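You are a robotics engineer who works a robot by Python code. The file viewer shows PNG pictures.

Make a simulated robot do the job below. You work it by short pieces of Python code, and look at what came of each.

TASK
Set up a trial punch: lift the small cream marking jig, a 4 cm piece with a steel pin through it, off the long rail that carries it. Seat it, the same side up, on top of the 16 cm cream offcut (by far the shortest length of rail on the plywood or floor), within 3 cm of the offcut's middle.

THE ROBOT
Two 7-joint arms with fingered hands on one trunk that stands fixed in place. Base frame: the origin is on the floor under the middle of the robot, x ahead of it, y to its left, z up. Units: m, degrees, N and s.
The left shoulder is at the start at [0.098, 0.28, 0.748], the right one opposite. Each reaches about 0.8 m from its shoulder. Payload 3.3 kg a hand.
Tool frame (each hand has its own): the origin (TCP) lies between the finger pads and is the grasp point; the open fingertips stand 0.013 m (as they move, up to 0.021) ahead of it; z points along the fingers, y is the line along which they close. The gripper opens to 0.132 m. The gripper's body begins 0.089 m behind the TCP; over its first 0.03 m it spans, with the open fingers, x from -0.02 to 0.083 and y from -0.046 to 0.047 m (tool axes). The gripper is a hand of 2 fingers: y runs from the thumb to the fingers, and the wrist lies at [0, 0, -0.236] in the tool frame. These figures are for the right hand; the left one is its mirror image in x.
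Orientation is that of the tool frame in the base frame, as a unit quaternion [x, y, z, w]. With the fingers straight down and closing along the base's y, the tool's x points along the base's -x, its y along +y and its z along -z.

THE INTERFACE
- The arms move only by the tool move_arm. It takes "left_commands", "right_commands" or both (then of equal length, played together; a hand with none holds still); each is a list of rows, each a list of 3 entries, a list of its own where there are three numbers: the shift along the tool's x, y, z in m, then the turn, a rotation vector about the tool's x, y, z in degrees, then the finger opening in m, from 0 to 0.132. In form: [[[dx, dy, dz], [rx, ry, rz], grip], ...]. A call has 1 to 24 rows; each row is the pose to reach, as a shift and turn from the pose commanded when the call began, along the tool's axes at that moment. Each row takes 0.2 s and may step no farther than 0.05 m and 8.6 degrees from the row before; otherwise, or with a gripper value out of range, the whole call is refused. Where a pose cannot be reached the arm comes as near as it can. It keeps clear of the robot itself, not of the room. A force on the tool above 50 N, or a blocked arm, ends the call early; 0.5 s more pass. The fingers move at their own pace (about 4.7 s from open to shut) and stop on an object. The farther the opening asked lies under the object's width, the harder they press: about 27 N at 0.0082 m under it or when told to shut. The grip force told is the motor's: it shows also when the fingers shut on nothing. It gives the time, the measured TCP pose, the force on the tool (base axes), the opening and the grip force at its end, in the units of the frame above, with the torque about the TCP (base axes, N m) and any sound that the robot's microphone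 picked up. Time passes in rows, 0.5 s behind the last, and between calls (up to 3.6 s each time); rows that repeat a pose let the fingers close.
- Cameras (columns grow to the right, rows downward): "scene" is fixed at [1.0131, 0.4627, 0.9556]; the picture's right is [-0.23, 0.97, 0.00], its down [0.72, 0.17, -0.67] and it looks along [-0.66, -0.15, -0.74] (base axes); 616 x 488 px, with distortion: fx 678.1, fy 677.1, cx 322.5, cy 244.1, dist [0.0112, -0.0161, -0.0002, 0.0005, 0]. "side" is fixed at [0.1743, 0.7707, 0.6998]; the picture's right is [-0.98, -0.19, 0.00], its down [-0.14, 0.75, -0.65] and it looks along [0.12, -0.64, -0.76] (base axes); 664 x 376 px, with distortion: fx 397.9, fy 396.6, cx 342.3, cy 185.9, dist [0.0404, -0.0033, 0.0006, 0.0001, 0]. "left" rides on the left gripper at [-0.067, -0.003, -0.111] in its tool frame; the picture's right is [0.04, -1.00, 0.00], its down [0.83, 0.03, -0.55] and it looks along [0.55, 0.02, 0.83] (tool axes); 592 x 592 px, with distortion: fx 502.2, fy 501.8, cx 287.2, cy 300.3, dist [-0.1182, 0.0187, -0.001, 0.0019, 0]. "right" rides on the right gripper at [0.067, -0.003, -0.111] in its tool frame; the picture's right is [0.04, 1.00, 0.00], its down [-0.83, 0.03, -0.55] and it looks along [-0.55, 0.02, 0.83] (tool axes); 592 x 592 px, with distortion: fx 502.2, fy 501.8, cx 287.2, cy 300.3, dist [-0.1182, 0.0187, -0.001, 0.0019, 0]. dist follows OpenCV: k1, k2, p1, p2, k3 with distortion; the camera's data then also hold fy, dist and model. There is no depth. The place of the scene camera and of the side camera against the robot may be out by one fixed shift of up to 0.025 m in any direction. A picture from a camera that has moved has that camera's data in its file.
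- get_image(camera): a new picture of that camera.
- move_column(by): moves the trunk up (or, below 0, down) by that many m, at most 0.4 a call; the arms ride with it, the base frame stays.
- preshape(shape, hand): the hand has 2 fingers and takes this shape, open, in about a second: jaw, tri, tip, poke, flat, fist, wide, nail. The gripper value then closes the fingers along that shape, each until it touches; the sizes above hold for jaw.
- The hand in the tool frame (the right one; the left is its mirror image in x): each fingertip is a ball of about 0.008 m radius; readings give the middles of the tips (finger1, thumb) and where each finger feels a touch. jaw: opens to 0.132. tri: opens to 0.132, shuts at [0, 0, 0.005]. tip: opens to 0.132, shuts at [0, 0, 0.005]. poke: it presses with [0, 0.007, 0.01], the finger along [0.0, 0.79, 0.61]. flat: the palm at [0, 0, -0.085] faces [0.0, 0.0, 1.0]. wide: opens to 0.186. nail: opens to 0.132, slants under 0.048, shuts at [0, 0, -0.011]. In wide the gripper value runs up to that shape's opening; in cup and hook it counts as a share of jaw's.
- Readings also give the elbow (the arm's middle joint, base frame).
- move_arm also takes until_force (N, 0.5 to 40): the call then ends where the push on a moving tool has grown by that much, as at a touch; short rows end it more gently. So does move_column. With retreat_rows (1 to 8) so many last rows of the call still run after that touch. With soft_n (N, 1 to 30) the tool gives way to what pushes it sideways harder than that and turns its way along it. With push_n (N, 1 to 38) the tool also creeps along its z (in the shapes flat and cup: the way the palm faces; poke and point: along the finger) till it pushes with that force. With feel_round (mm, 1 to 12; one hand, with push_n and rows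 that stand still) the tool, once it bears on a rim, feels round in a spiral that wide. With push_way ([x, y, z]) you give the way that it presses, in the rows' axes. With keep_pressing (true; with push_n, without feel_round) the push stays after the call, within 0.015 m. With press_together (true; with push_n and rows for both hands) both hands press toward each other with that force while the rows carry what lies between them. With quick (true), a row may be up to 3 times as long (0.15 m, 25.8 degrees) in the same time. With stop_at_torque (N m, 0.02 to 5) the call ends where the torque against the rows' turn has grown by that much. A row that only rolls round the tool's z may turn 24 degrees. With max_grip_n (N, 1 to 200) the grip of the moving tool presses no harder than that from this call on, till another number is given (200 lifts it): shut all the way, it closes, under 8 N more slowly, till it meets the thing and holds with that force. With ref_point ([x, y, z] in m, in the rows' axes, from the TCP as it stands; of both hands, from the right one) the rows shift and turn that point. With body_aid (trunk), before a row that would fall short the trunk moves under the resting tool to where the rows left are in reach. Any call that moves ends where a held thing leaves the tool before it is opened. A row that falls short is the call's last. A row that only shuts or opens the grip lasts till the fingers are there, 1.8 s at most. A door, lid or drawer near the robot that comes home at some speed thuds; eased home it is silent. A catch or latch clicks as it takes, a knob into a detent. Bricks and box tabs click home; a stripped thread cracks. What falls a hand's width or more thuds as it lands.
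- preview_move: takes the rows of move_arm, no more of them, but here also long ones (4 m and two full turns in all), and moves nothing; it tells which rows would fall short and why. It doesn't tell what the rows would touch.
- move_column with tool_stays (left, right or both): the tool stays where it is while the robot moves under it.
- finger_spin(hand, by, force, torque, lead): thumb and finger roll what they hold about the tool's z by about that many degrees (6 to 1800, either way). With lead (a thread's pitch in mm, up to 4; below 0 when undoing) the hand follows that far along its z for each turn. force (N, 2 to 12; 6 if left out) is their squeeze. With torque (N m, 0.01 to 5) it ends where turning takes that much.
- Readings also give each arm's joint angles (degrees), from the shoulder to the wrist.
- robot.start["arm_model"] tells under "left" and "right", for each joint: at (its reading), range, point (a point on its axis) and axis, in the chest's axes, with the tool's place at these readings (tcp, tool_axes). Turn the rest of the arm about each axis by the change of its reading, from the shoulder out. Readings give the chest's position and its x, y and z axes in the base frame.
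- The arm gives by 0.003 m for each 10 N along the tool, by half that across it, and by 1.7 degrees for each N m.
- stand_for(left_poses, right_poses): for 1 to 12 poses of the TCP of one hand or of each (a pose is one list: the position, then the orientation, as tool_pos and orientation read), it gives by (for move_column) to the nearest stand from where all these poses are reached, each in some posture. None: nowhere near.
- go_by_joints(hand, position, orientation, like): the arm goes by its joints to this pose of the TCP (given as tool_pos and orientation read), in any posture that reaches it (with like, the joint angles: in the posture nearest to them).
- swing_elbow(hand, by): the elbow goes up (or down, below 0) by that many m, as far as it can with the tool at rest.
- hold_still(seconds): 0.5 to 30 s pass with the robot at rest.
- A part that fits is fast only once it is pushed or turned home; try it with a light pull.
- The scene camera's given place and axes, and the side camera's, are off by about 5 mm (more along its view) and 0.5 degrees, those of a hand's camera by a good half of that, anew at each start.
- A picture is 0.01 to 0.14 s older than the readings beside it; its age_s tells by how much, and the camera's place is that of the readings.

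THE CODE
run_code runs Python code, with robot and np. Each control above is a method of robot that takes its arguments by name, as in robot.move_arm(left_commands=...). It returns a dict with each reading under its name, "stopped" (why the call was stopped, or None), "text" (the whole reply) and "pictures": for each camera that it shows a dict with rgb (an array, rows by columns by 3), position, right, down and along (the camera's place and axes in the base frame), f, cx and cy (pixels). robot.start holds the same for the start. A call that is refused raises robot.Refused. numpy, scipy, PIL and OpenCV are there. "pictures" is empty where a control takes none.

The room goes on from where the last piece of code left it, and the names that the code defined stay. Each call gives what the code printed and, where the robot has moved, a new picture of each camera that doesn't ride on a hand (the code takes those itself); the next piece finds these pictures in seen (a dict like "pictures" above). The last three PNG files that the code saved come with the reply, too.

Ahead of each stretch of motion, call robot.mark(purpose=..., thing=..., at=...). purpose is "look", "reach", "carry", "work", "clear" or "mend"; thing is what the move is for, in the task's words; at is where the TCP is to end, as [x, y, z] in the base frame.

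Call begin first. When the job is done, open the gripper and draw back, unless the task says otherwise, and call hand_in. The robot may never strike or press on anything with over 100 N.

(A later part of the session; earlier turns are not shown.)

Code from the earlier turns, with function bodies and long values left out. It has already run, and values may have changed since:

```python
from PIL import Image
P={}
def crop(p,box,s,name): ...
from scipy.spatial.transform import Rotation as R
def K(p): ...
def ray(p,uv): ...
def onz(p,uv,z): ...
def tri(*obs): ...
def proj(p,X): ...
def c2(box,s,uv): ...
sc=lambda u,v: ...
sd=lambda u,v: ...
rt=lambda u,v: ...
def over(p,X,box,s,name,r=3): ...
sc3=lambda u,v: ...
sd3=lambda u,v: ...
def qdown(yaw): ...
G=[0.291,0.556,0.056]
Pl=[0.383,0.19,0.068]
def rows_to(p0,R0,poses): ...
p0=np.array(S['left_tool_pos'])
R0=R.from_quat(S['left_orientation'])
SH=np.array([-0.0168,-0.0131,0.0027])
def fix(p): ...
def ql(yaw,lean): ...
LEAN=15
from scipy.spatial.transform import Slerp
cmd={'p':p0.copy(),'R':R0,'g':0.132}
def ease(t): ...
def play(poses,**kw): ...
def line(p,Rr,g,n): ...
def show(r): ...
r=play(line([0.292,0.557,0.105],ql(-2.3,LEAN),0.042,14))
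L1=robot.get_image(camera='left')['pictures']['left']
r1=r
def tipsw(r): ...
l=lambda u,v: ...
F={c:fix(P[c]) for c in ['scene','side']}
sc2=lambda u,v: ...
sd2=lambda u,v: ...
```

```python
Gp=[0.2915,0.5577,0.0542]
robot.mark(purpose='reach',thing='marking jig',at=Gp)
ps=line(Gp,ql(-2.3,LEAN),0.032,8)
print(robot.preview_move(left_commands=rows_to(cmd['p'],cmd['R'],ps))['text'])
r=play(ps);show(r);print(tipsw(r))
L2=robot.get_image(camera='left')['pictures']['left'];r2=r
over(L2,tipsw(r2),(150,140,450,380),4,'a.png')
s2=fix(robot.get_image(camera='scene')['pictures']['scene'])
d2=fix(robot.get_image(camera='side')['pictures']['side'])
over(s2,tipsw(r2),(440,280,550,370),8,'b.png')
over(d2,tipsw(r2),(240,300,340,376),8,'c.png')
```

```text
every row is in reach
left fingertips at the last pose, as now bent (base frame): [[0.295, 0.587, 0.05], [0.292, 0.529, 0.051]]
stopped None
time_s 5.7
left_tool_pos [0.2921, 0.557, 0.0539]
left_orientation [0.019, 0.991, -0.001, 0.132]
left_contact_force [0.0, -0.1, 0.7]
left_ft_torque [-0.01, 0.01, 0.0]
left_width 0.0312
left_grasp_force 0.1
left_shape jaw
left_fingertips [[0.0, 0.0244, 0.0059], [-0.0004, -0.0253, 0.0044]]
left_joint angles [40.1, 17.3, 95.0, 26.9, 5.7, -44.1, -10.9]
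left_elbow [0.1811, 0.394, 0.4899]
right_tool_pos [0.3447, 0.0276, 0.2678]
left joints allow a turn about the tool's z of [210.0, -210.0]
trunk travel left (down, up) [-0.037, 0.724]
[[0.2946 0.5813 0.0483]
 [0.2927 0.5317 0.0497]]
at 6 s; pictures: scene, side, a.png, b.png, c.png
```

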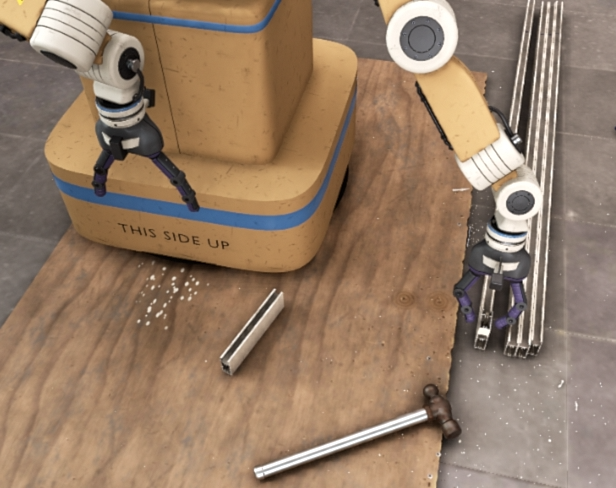

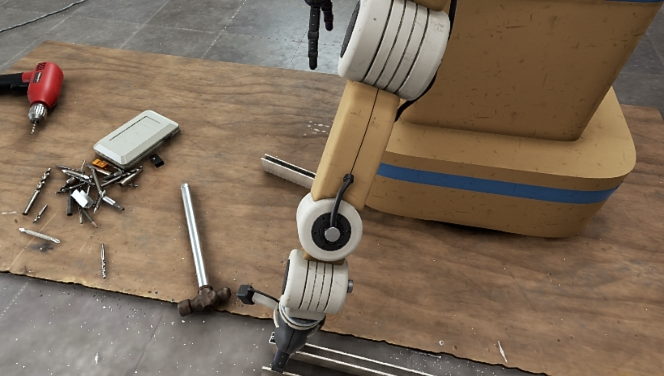

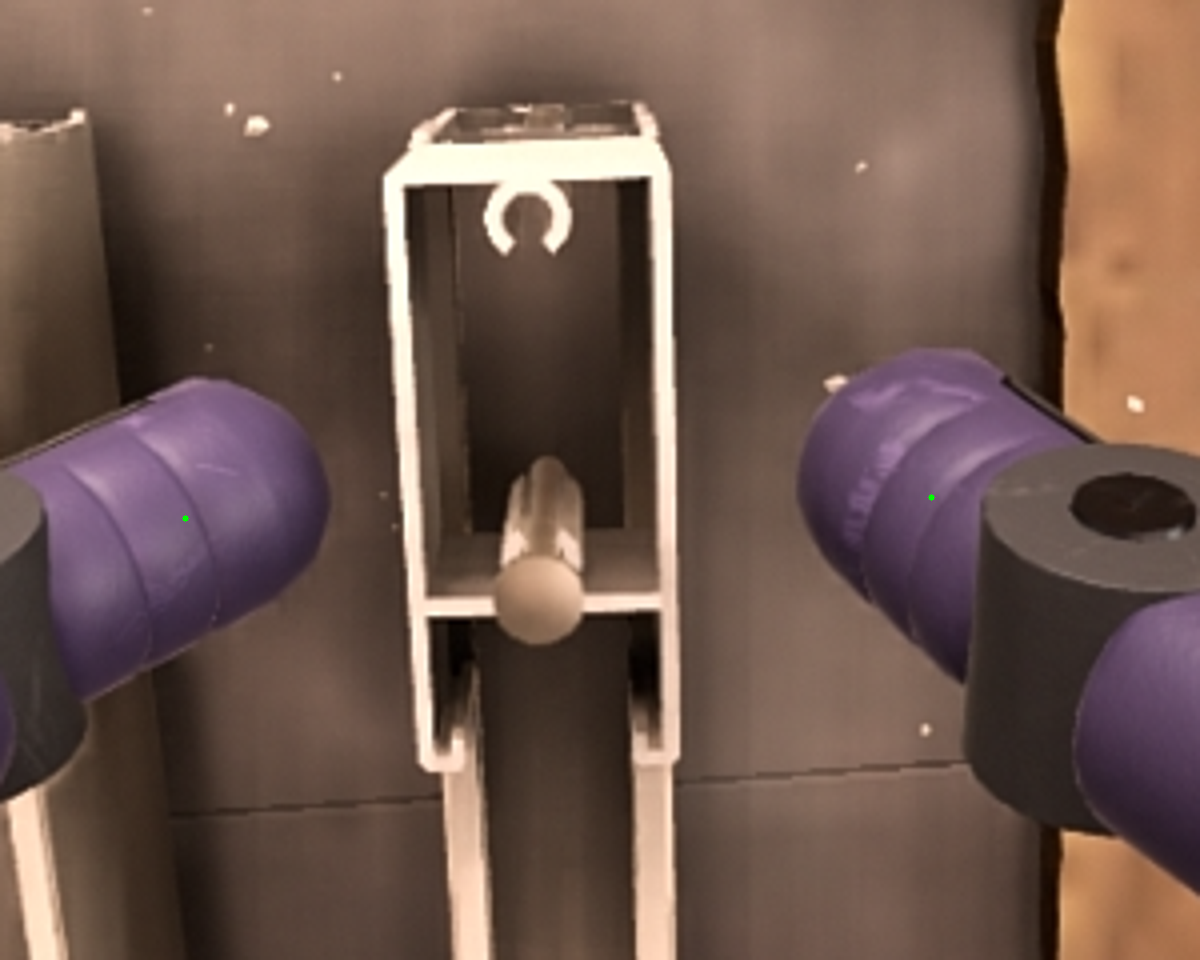

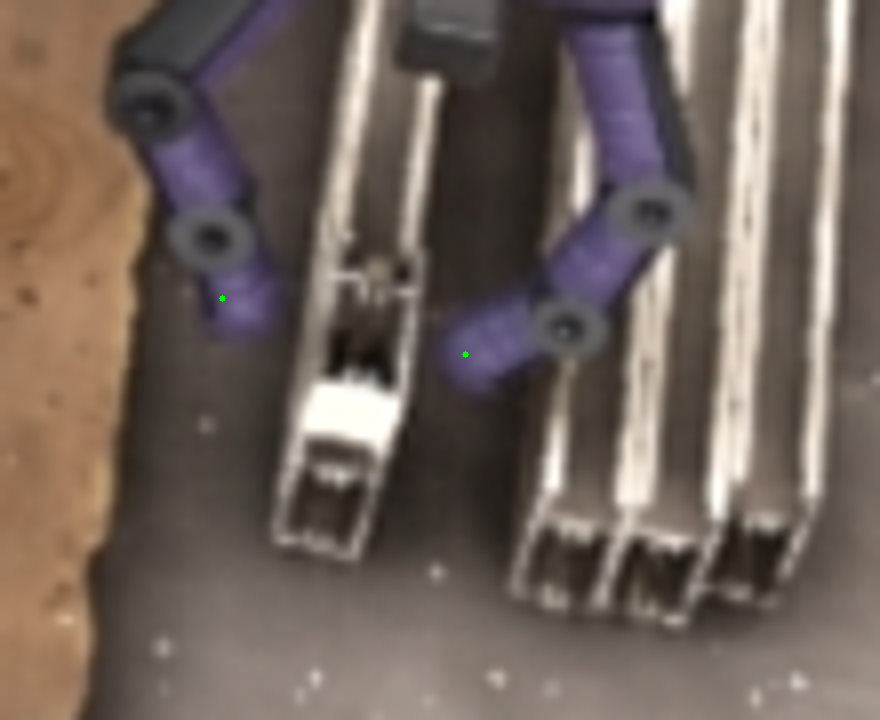

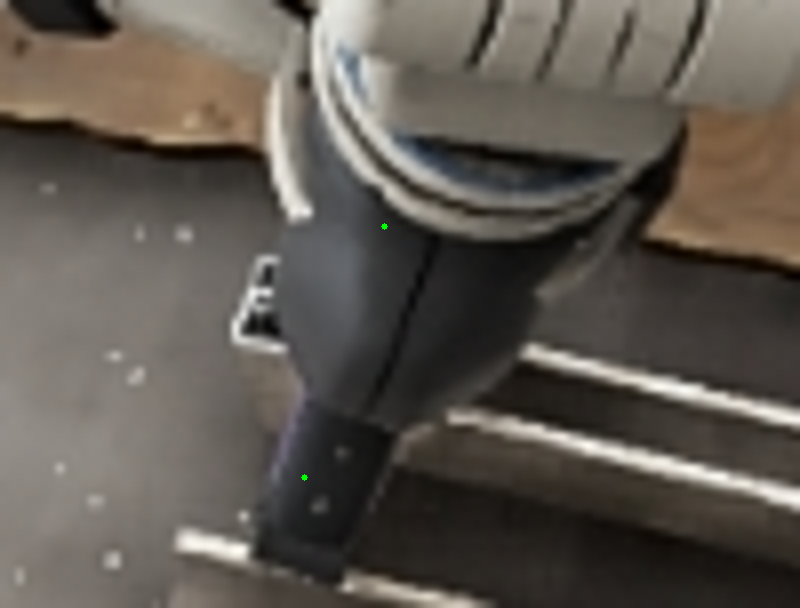

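```python
a1=lambda u,v:(L1,c2((150,140),5,(u,v)))
a2=lambda u,v:(L2,c2((150,140),4,(u,v)))
for nm,u1,u2 in [('FL',(541,163),(384,176)),('FR',(799,153),(670,166)),('RL',(570,714),(422,771)),('RR',(812,708),(680,763)),('pin',(681,544),(539,600)),('webL',(578,562),(428,607)),('webR',(790,555),(660,601)),('floor speck',(974,385),(836,383)),('floor speck2',(400,127),(257,125)),('speck3',(1066,734),(925,730))]:
    print(nm,tri(a1(*u1),a2(*u2)))
for z in [0.05,0.053,0.056,0.059]:
    for f,us in [(a1,[(541,163),(799,153),(570,714),(812,708)]),(a2,[(384,176),(670,166),(422,771),(680,763)])]:
        c=[onz(*f(*u),z) for u in us];print(z,np.mean(c,0),round(np.linalg.norm(c[0]-c[2]),4),round(np.linalg.norm(c[0]-c[1]),4))
```

```text
FL (array([0.3145, 0.568 , 0.028 ]), [0.0004, 0.0004])
FR (array([0.3176, 0.549 , 0.0764]), [0.0005, 0.0005])
RL (array([0.2769, 0.5674, 0.0522]), [0.0006, 0.0006])
RR (array([0.2768, 0.5499, 0.0542]), [0.0005, 0.0005])
pin (array([0.2907, 0.5581, 0.0599]), [0.0006, 0.0006])
webL (array([0.2873, 0.5662, 0.0483]), [0.0005, 0.0005])
webR (array([0.2883, 0.5507, 0.0546]), [0.0006, 0.0006])
floor speck (array([0.2917, 0.5332, 0.0074]), [0.0005, 0.0005])
floor speck2 (array([ 0.3153,  0.5871, -0.0362]), [0.0002, 0.0002])
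speck3 (array([0.2582, 0.5258, 0.0049]), [0.0005, 0.0005])
0.05 [0.2959 0.5585 0.05  ] 0.0399 0.0179
0.05 [0.2956 0.5574 0.05  ] 0.0403 0.018
0.053 [0.2965 0.5584 0.053 ] 0.0392 0.0176
0.053 [0.2964 0.5572 0.053 ] 0.0394 0.0175
0.056 [0.297  0.5583 0.056 ] 0.0385 0.0173
0.056 [0.2971 0.5571 0.056 ] 0.0384 0.0171
0.059 [0.2975 0.5582 0.059 ] 0.0379 0.017
0.059 [0.2978 0.557  0.059 ] 0.0375 0.0167
at 6 s; pictures: none, as the robot has not moved
```

```python
Gp=[0.2912,0.5588,0.0533]
robot.mark(purpose='reach',thing='marking jig',at=Gp)
ps=line(Gp,ql(-2.3,LEAN),0.0,2);ps+= [ps[-1]]*4
r=play(ps,max_grip_n=12);print(r['text']);print(tipsw(r))
L3=robot.get_image(camera='left')['pictures']['left'];r3=r
over(L3,tipsw(r3),(150,140,450,380),4,'a.png')
s3=fix(robot.get_image(camera='scene')['pictures']['scene'])
over(s3,tipsw(r3),(440,280,550,370),8,'b.png')
```

```text
time_s: 7.9
left_tool_pos: [0.2908, 0.5582, 0.0534]
left_orientation: [0.019, 0.991, -0.001, 0.132]
left_contact_force: [-0.4, 0.2, -0.6]
left_mean force: [0.14, -0.08, 0.25]
left_ft_torque: [0.03, 0.03, 0.02]
left_width: 0.0128
left_grasp_force: 11.9
left_shape: jaw
left_fingertips: [[0.0002, 0.0141, 0.0052], [0.0005, -0.014, 0.0038]]
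left_touch: [[0.0002, 0.0089, 0.0049], [0.0001, -0.0087, 0.0042]]
left_joint angles: [39.9, 18.2, 95.0, 25.0, 5.5, -43.2, -10.7]
left_elbow: [0.1764, 0.396, 0.4931]
right_tool_pos: [0.3447, 0.0276, 0.2678]
right_orientation: [0.0, 1.0, -0.001, -0.001]
right_contact_force: [0.5, 0.1, 0.1]
right_mean force: [0.08, 0.08, -0.16]
right_ft_torque: [-0.03, -0.08, 0.0]
right_width: 0.132
right_grasp_force: 0.0
right_shape: jaw
right_fingertips: [[0.0007, 0.0739, 0.0052], [-0.0002, -0.0738, 0.0058]]
right_joint angles: [78.1, -16.4, -88.0, 62.1, -84.0, -34.4, 76.1]
right_elbow: [0.3237, -0.1721, 0.6022]
left joints allow a turn about the tool's z of: [200.0, -210.0]
trunk travel left (down, up): [-0.037, 0.724]
chest position: [0.0819, 0.0009, 0.7563]
chest axes: [[0.9243, -0.0008, -0.3817], [0.0, 1.0, -0.002], [0.3817, 0.0018, 0.9243]]
[[0.2925 0.5723 0.0484]
 [0.2908 0.5442 0.0496]]
at 8 s; pictures: scene, side, a.png, b.png
```

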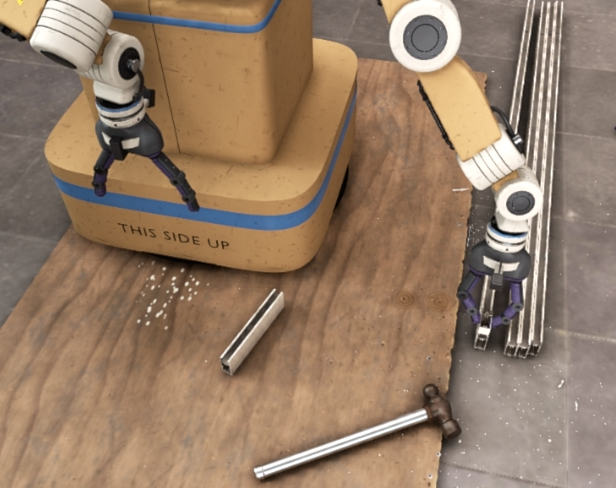

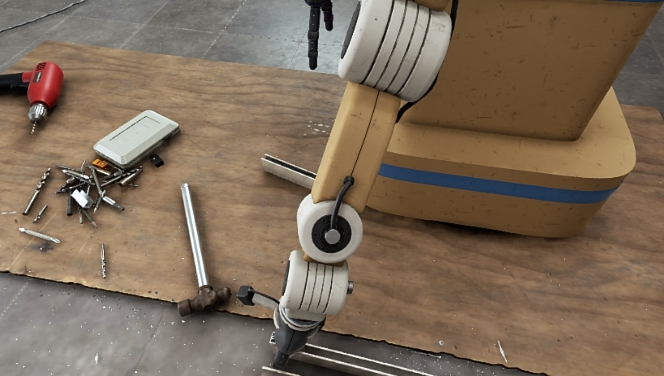

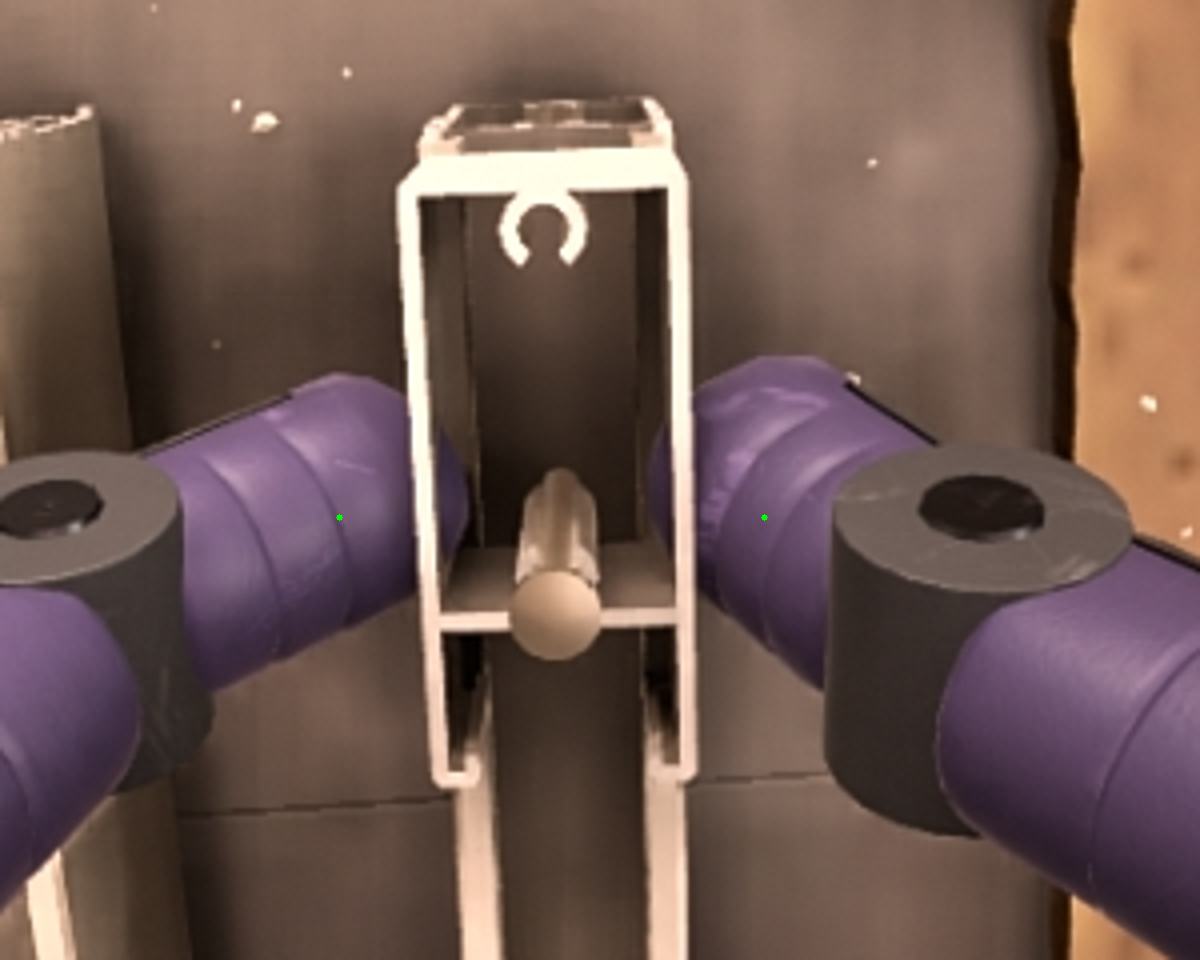

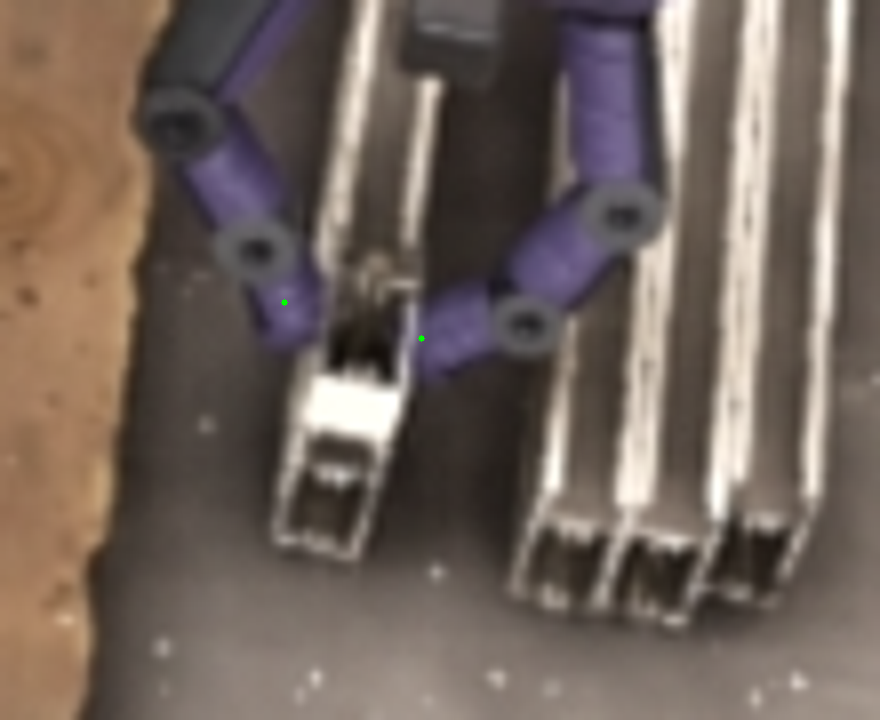

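```python
A=cmd['p'].copy();B=np.array([0.379,0.190,0.092])
ps=[]
for dz in [0.003,0.010,0.021,0.034]:
    ps.append((A+[0,0,dz],ql(-2.3,LEAN),0.0))
n=16
c0=A+[0,0,0.034];c1=A+[0,0,0.085];c2_=B+[0,0,0.045];c3=B
for i in range(1,n+1):
    t=i/n; t=t+0.5*t*t*(1-t)
    p=(1-t)**3*c0+3*(1-t)**2*t*c1+3*(1-t)*t*t*c2_+t**3*c3
    ps.append((p,ql(-2.3+(-16.6+2.3)*ease(t),LEAN),0.0))
print(np.array([p[0] for p in ps]))
pv=robot.preview_move(left_commands=rows_to(cmd['p'],cmd['R'],ps))['text'];print(pv)
if 'every row is in reach' in pv:
    robot.mark(purpose='carry',thing='marking jig',at=[float(v) for v in B])
    r=play(ps);show(r);print(tipsw(r))
    L4=robot.get_image(camera='left')['pictures']['left'];r4=r
    Image.fromarray(L4['rgb']).resize((1184,1184),Image.BICUBIC).save('a.png')
    s4=fix(robot.get_image(camera='scene')['pictures']['scene'])
    crop(s4,(195,265,315,385),8,'b.png')
    R4=robot.get_image(camera='right')['pictures']['right']
    crop(R4,(430,30,592,280),4,'c.png')
```

```text
[[0.2912 0.5588 0.0563]
 [0.2912 0.5588 0.0633]
 [0.2912 0.5588 0.0743]
 [0.2912 0.5588 0.0873]
 [0.2922 0.5544 0.0965]
 [0.2954 0.5413 0.1048]
 [0.3005 0.5198 0.1119]
 [0.3073 0.4912 0.1176]
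 [0.3155 0.4569 0.1218]
 [0.3245 0.4188 0.1245]
 [0.334  0.3792 0.1256]
 [0.3433 0.34   0.1252]
 [0.352  0.3032 0.1235]
 [0.3598 0.2705 0.1206]
 [0.3664 0.243  0.1166]
 [0.3715 0.2214 0.112 ]
 [0.3752 0.206  0.1069]
 [0.3775 0.1962 0.1016]
 [0.3787 0.1913 0.0966]
 [0.379  0.19   0.092 ]]
every row is in reach
left fingertips at the last pose, as now bent (base frame): [[0.384, 0.203, 0.087], [0.376, 0.176, 0.088]]
stopped None
time_s 13.8
left_tool_pos [0.378, 0.1895, 0.0925]
left_orientation [0.143, 0.981, -0.019, 0.129]
left_contact_force [0.5, 0.2, 0.7]
left_ft_torque [0.01, 0.0, 0.01]
left_width 0.0129
left_grasp_force 12.3
left_shape jaw
left_fingertips [[0.0002, 0.0141, 0.0052], [0.0005, -0.014, 0.0038]]
left_touch [[0.0, 0.0093, 0.0048], [0.0, -0.0092, 0.0049]]
left_joint angles [15.0, -5.8, -8.6, 71.6, 6.9, -49.9, 74.6]
left_elbow [0.0892, 0.2451, 0.4563]
right_tool_pos [0.3447, 0.0275, 0.2678]
left joints allow a turn about the tool's z of [360.0, 0.0]
trunk travel left (down, up) [-0.037, 0.724]
[[0.3831 0.2027 0.0874]
 [0.3745 0.1759 0.0887]]
at 14 s; pictures: scene, side, a.png, b.png, c.png
```

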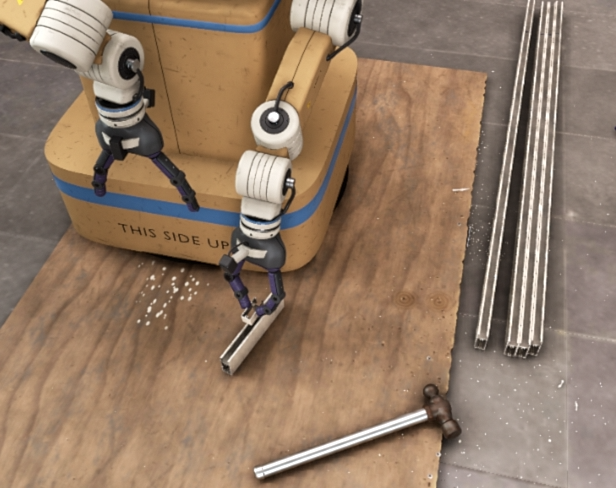

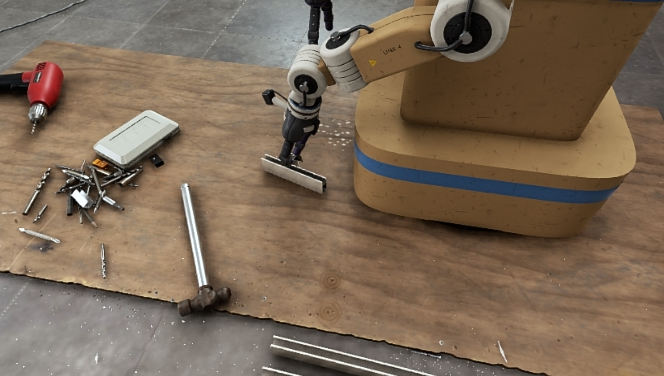

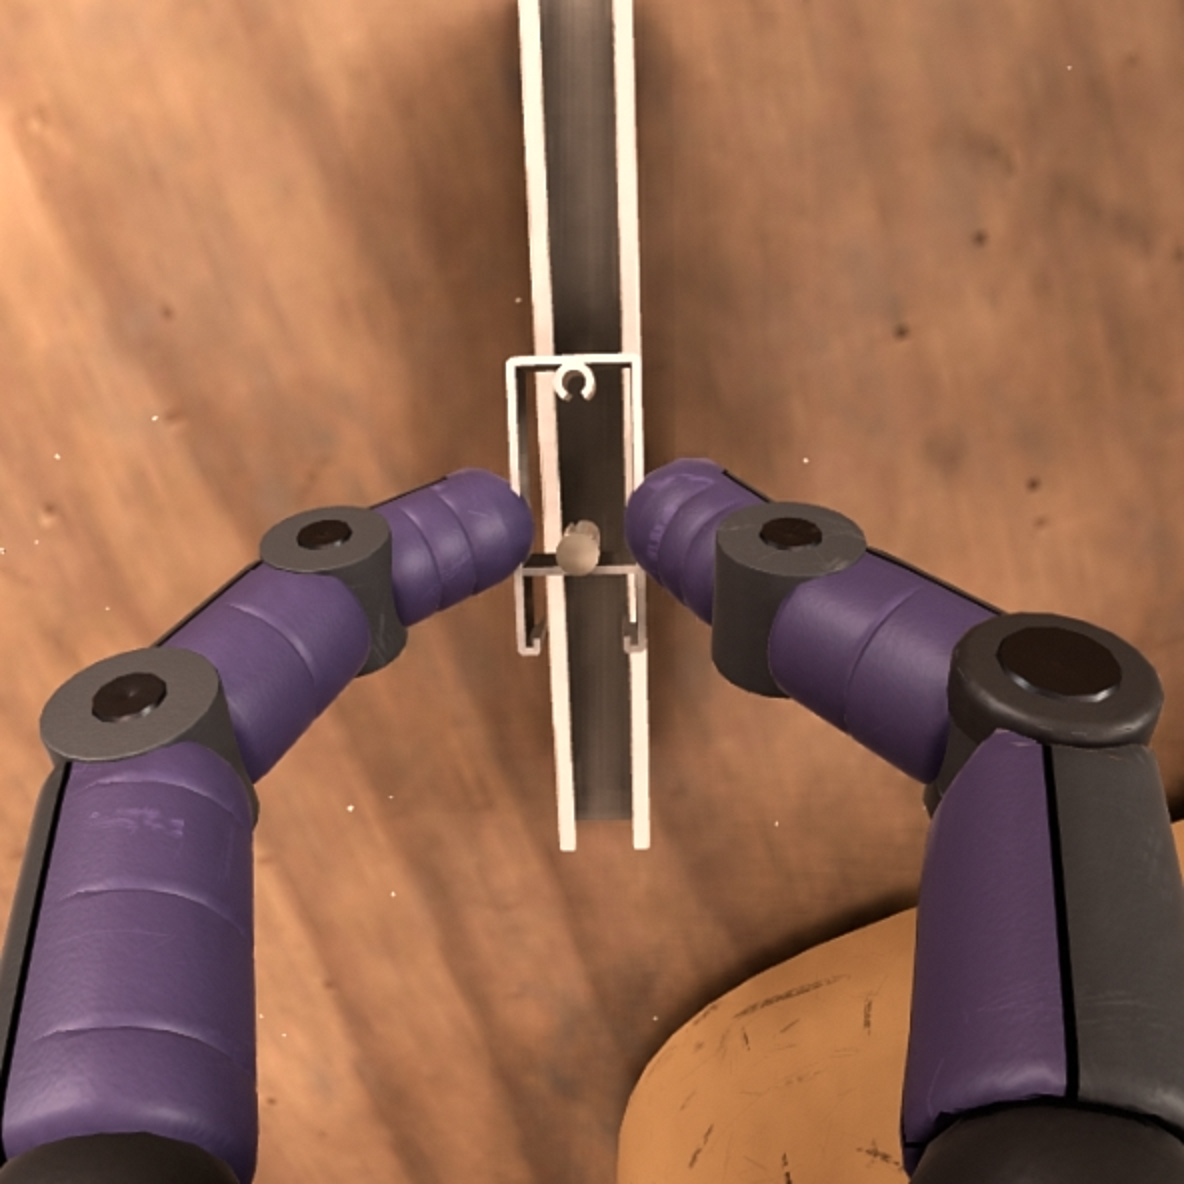

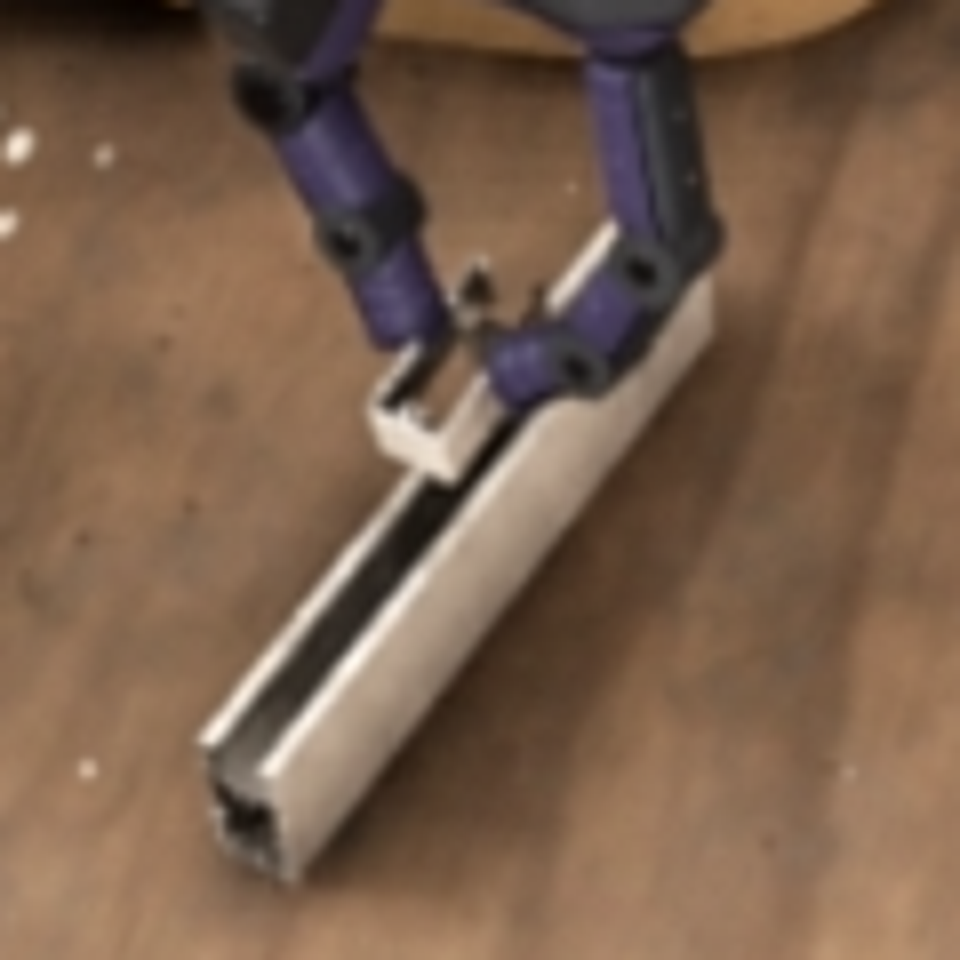

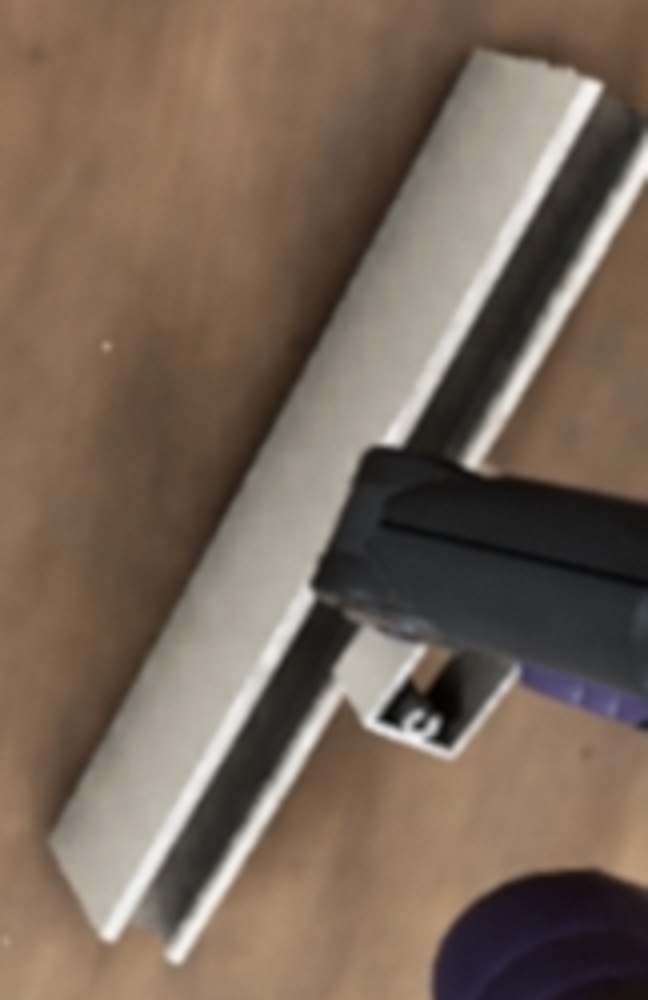

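```python
crop(L3,(235,160,340,345),7,'a.png')
crop(L4,(235,160,340,345),7,'b.png')
crop(seen['side'],(255,125,335,200),10,'c.png')
def edges(p,row,u0,u1):
    g=p['rgb'][row-1:row+2,:,:].astype(float).mean(0)[:,2]
    seg=g[u0:u1];mx=seg.max()
    idx=np.where(seg>0.85*mx)[0]+u0
    out=[]
    for i,sg in [(idx[0],-1),(idx[-1],1)]:
        bg=g[i+sg*4];th=(bg+g[i-sg])/2
        j=i-sg
        while g[j+sg]>th:j+=sg
        out.append(j+sg*(g[j]-th)/(g[j]-g[j+sg]))
    return out
E=[(v,edges(L4,v,250,335)) for v in [5,40,80,120,160,350,380,410]]
for z in [0.044,0.048]:
    C=[]
    for v,(a,b) in E:
        A_,B_=onz(L4,(a,v),z),onz(L4,(b,v),z);C.append((A_+B_)/2);print(z,v,round(a,1),round(b,1),C[-1],round(np.linalg.norm(A_-B_),4))
    C=np.array(C);k=np.polyfit(C[:,0],C[:,1],1);print('yaw',np.degrees(np.arctan(k[0])),'y at .378',np.polyval(k,.378),'rear',onz(L4,(302,424.5),z))
for v in [360,400,450]:
    a,b=edges(L3,v,250,335)
    for z in [0.036,0.04]: print('rail',v,z,(onz(L3,(a,v),z)+onz(L3,(b,v),z))/2,round(np.linalg.norm(onz(L3,(a,v),z)-onz(L3,(b,v),z)),4))
```

```text
0.044 5 258.9 315.8 [0.4503 0.1645 0.044 ] 0.0177
0.044 40 260.5 316.8 [0.4403 0.1674 0.044 ] 0.0177
0.044 80 262.2 317.7 [0.4287 0.1709 0.044 ] 0.0177
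0.044 120 264.3 318.6 [0.4167 0.1744 0.044 ] 0.0177
0.044 160 266.4 319.6 [0.4044 0.178  0.044 ] 0.0176
0.044 350 275.5 323.3 [0.3388 0.1976 0.044 ] 0.0178
0.044 380 277.7 323.8 [0.3268 0.201  0.044 ] 0.0175
0.044 410 278.7 324.3 [0.3142 0.2049 0.044 ] 0.0178
yaw -16.52965755174586 y at .378 0.18587923765937953 rear [0.3079 0.2067 0.044 ]
0.048 5 258.9 315.8 [0.4494 0.1647 0.048 ] 0.0173
0.048 40 260.5 316.8 [0.4396 0.1676 0.048 ] 0.0173
0.048 80 262.2 317.7 [0.4283 0.171  0.048 ] 0.0173
0.048 120 264.3 318.6 [0.4166 0.1744 0.048 ] 0.0172
0.048 160 266.4 319.6 [0.4046 0.1779 0.048 ] 0.0172
0.048 350 275.5 323.3 [0.3405 0.197  0.048 ] 0.0173
0.048 380 277.7 323.8 [0.3288 0.2004 0.048 ] 0.0171
0.048 410 278.7 324.3 [0.3165 0.2042 0.048 ] 0.0173
yaw -16.529657551745924 y at .378 0.1858731755565981 rear [0.3103 0.206  0.048 ]
rail 360 0.036 [0.259  0.5592 0.036 ] 0.0177
rail 360 0.04 [0.2609 0.559  0.04  ] 0.0172
rail 400 0.036 [0.2449 0.5598 0.036 ] 0.0176
rail 400 0.04 [0.2472 0.5596 0.04  ] 0.0171
rail 450 0.036 [0.2258 0.5605 0.036 ] 0.0175
rail 450 0.04 [0.2286 0.5604 0.04  ] 0.017
at 14 s; pictures: a.png, b.png, c.png
```

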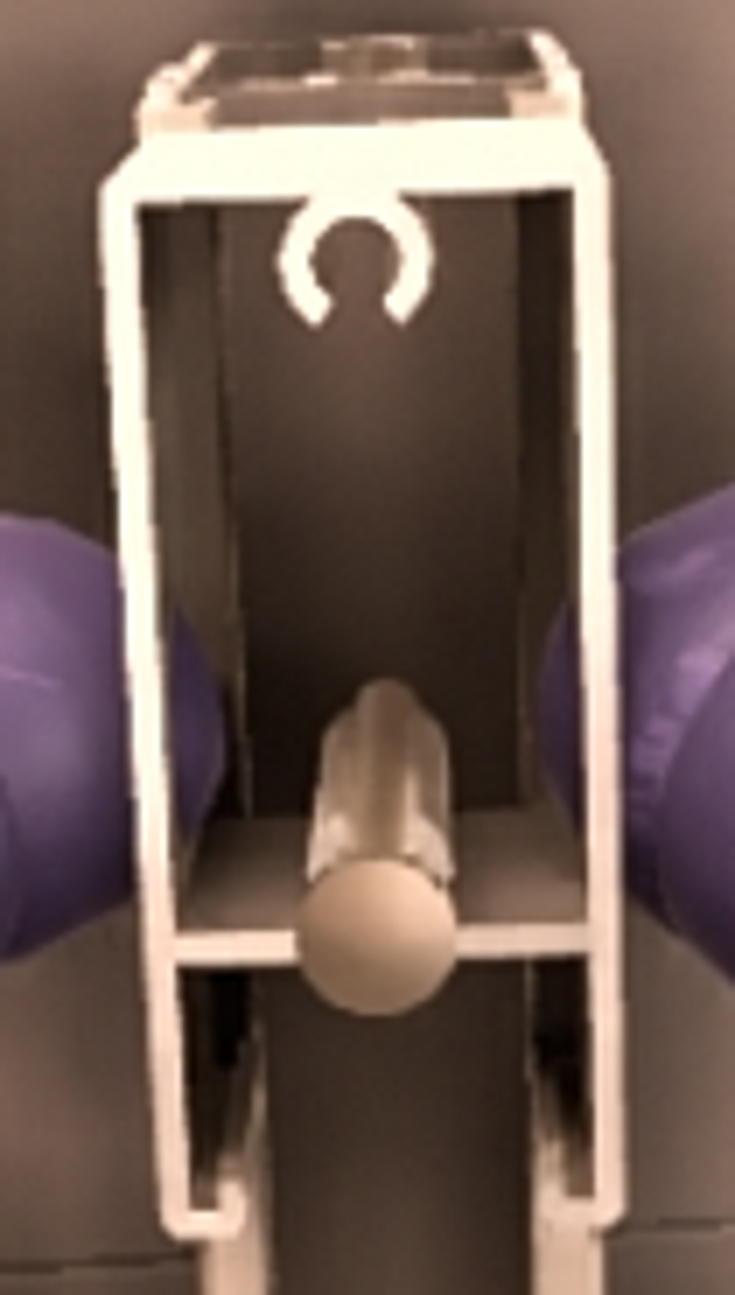

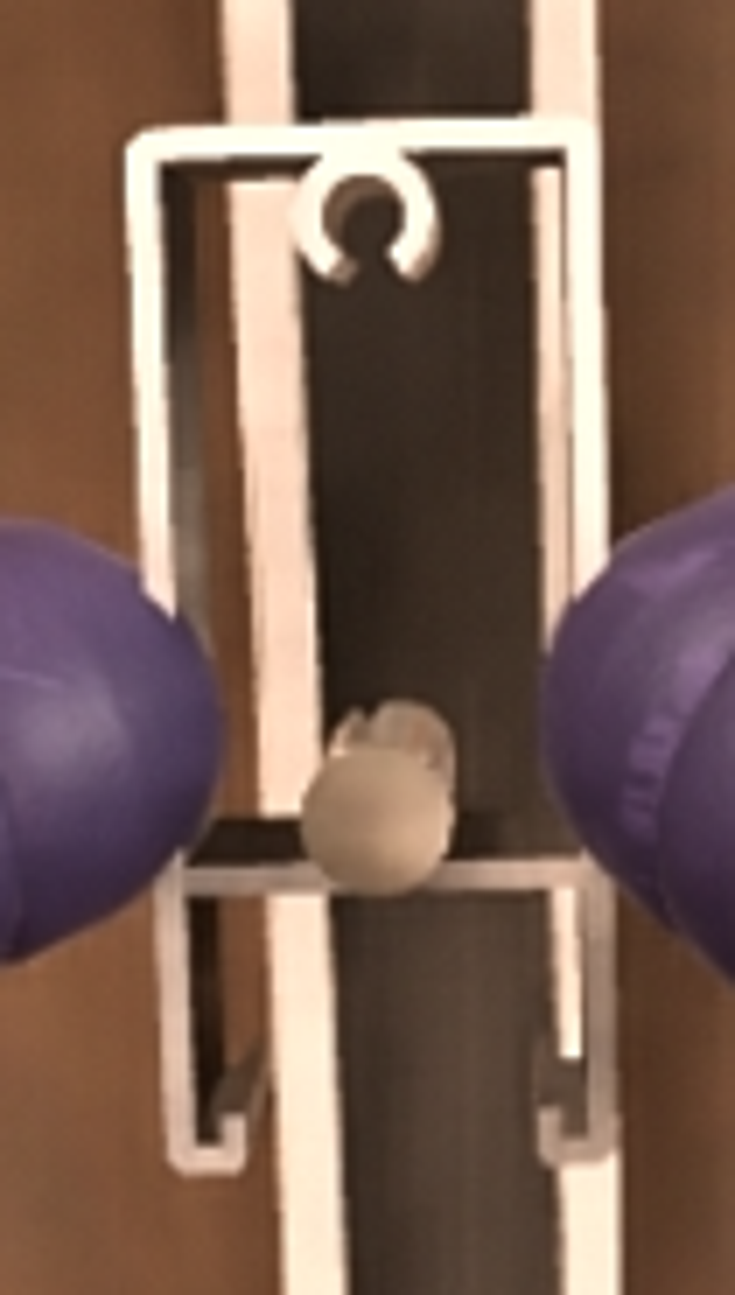

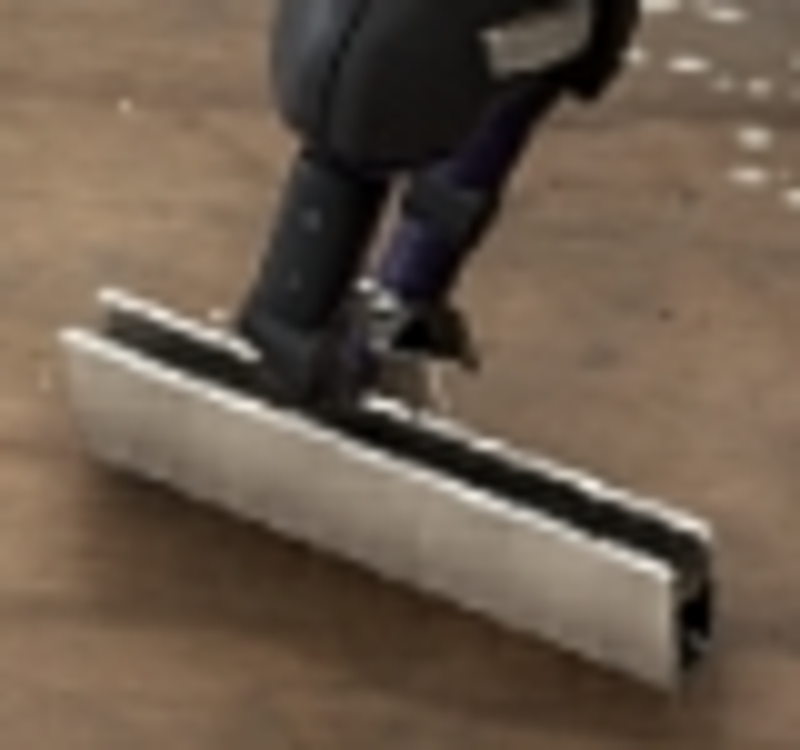

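```python
from scipy.optimize import least_squares
q=lambda uv:c2((235,160),7,uv)
ZT,ZB=0.051,0.036
pts3=[((101,172),ZT),((609,157),ZT),((165,1240),ZT),((626,1226),ZT),((175,933),ZT),((590,922),ZT),((137,207),ZT),((574,192),ZT),((357,262),ZT),((377,936),0.060)]
pts4=[(125,130),(598,116),(169,1175),(617,1162),(183,868),(583,857),(160,163),(565,150),(364,214),(376,820)]
M=np.array([onz(L3,q(u),z) for u,z in pts3]);print(M)
WB=np.array([onz(L3,q(u),ZB) for u in [(215,818),(570,807),(140,130),(583,117)]]);print(WB)
cen=M[:4].mean(0);Rj=R.from_euler('z',-2.3,degrees=True)
Ml=Rj.inv().apply(M-cen);WBl=Rj.inv().apply(WB-cen)
fb=Ml[6:8].mean(0)+[0,0,-0.015]
def res(x,p,obs,vb):
    Rr=R.from_euler('ZYX',x[3:],degrees=True)
    e=(proj(p,Rr.apply(Ml)+x[:3])-np.array([q(u) for u in obs])).ravel()
    e2=proj(p,Rr.apply([WBl[:2].mean(0),fb])+x[:3])[:,1]-np.array([q((0,v))[1] for v in vb])
    return np.r_[e,2*e2]
o=least_squares(res,[0.38,0.19,0.085,-16,8,0],args=(L4,pts4,[813,175]),x_scale=[.001]*3+[1]*3)
print(o.x,o.fun)
J4=o.x
print('at grasp, rel TCP',Rj.inv().apply(cen-r3['left_tool_pos']))
print('now, rel TCP',R.from_euler('z',16.6,degrees=True).apply(o.x[:3]-r4['left_tool_pos']))
rr=robot.get_image(camera='left');L5=rr['pictures']['left'];print(rr['text'])
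crop(L5,(235,160,340,345),7,'a.png')
```

```text
[[0.3146 0.5659 0.051 ]
 [0.3137 0.548  0.051 ]
 [0.2737 0.5675 0.051 ]
 [0.273  0.5496 0.051 ]
 [0.2862 0.5659 0.051 ]
 [0.2855 0.5503 0.051 ]
 [0.3132 0.5647 0.051 ]
 [0.3126 0.5493 0.051 ]
 [0.3107 0.5571 0.051 ]
 [0.2884 0.558  0.06  ]]
[[0.2864 0.5652 0.036 ]
 [0.2858 0.5504 0.036 ]
 [0.3148 0.5656 0.036 ]
 [0.3139 0.5482 0.036 ]]
[  0.3831   0.1865   0.0822 -16.9251   8.9829  -0.2419] [ 0.0524 -0.3148  0.0466 -0.0317 -0.1774  0.4483  0.3621  0.6135 -0.0674
 -0.4198  0.025  -0.1205 -0.2436 -0.3317  0.1172 -0.2344 -0.1384 -0.1098
  0.0259  0.4939 -1.0991  1.0859]
at grasp, rel TCP [ 0.003  -0.0003 -0.0024]
now, rel TCP [ 0.0058 -0.0015 -0.0103]
taken
at 14 s; pictures: a.png
```

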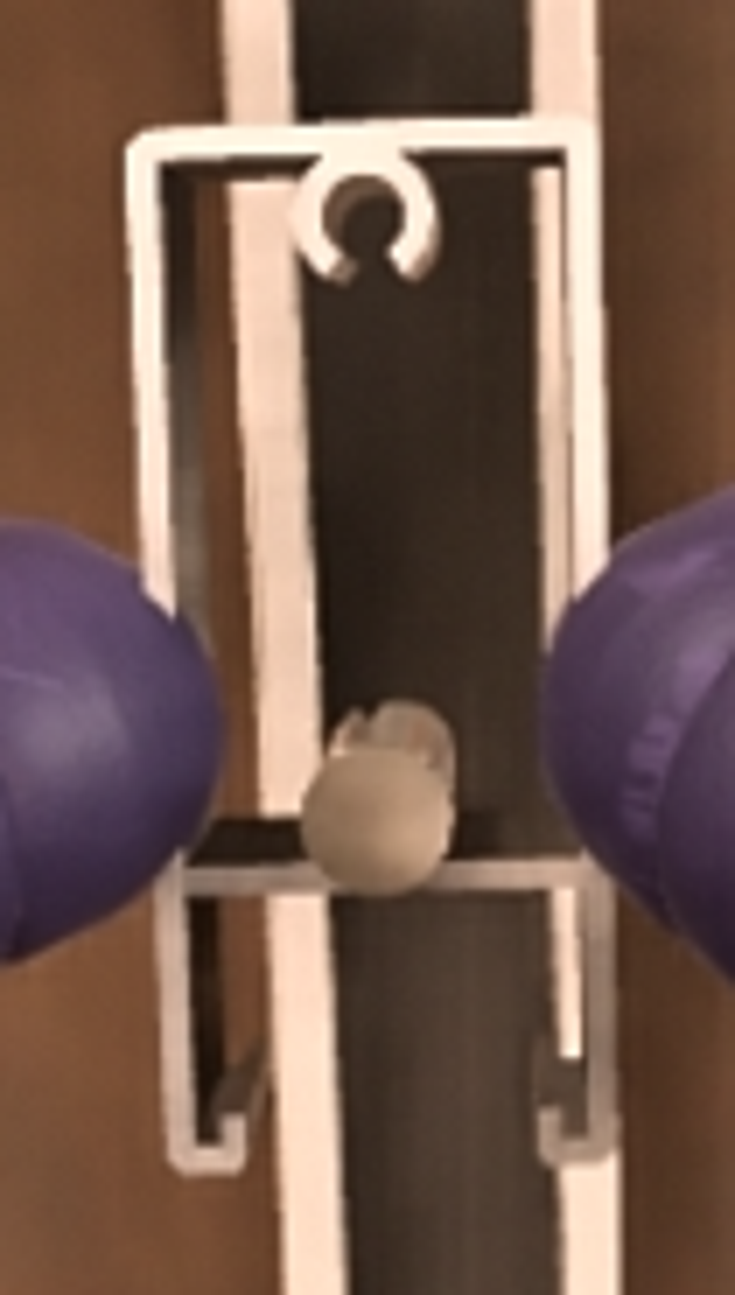

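```python
Jc=J4[:3];Jt=np.array([0.385,np.polyval(k,0.385),0.060])
arm=np.array([0.0058,-0.0007,-0.0103]);arm=R.from_euler('z',-16.6,degrees=True).apply(arm)
P0=cmd['p'].copy();Rc=cmd['R']
ps=[]
for f,dz in [(0.2,0.001),(0.55,0.004),(0.88,0.008),(1,0.012),(1,0.016),(1,0.0185),(1,0.020),(1,0.021),(1,0.022),(1,0.023),(1,0.024),(1,0.025),(1,0.026)]:
    Rn=ql(-16.6+0.2*f,LEAN+8.5*f)
    d=np.r_[(Jt-Jc)[:2]*f,-dz]
    ps.append((P0+arm+d-(Rn*Rc.inv()).apply(arm),Rn,0.0))
print(ps[-1][0])
pv=robot.preview_move(left_commands=rows_to(cmd['p'],cmd['R'],ps))['text'];print(pv)
if 'every row is in reach' in pv:
    robot.mark(purpose='carry',thing='marking jig',at=[float(v) for v in ps[8][0]])
    r=play(ps,until_force=2.0);print(r['text']);print(tipsw(r))
    L6=robot.get_image(camera='left')['pictures']['left'];r6=r
    crop(L6,(215,130,360,375),5,'a.png')
    s6=fix(robot.get_image(camera='scene')['pictures']['scene'])
    crop(s6,(195,265,315,385),8,'b.png')
    R6=robot.get_image(camera='right')['pictures']['right']
    crop(R6,(430,30,592,280),4,'c.png')
```

```text
[0.3794 0.1877 0.065 ]
every row is in reach
left fingertips at the last pose, as now bent (base frame): [[0.385, 0.201, 0.06], [0.377, 0.174, 0.061]]
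time_s: 17.0
left_tool_pos: [0.3783, 0.1889, 0.0678]
left_orientation: [0.14, 0.969, -0.03, 0.201]
left_contact_force: [0.7, 0.4, 0.5]
left_ft_torque: [0.01, 0.01, 0.04]
left_width: 0.0128
left_grasp_force: 11.9
left_shape: jaw
left_fingertips: [[0.0002, 0.0141, 0.0052], [-0.0004, -0.0145, 0.0051]]
left_touch: [[0.0007, 0.0093, 0.0054], [0.0, -0.0085, 0.0048]]
left_joint angles: [13.8, -4.8, -6.9, 63.7, 1.4, -32.5, 77.5]
left_elbow: [0.0855, 0.2523, 0.4566]
right_tool_pos: [0.3437, 0.0275, 0.2684]
right_orientation: [0.0, 1.0, -0.001, -0.001]
right_contact_force: [-0.3, -0.8, -0.6]
right_ft_torque: [0.0, 0.02, 0.0]
right_width: 0.132
right_grasp_force: 0.0
right_shape: jaw
right_fingertips: [[0.0007, 0.0739, 0.0052], [-0.0002, -0.0738, 0.0058]]
right_joint angles: [78.1, -16.5, -88.0, 61.9, -83.9, -34.5, 76.0]
right_elbow: [0.3229, -0.1699, 0.5967]
left joints allow a turn about the tool's z of: [360.0, 0.0]
trunk travel left (down, up): [-0.036, 0.725]
chest position: [0.0818, -0.0002, 0.7585]
chest axes: [[0.9241, -0.0003, -0.3822], [0.0, 1.0, -0.0008], [0.3822, 0.0007, 0.9241]]
stopped in row 13 (left hand): the force on the tool changed by as much as was asked; the commanded pose now lies on the row's line, as far along as the tool got
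[[0.3841 0.2019 0.0629]
 [0.3765 0.1743 0.0633]]
at 17 s; pictures: scene, side, a.png, b.png, c.png
```

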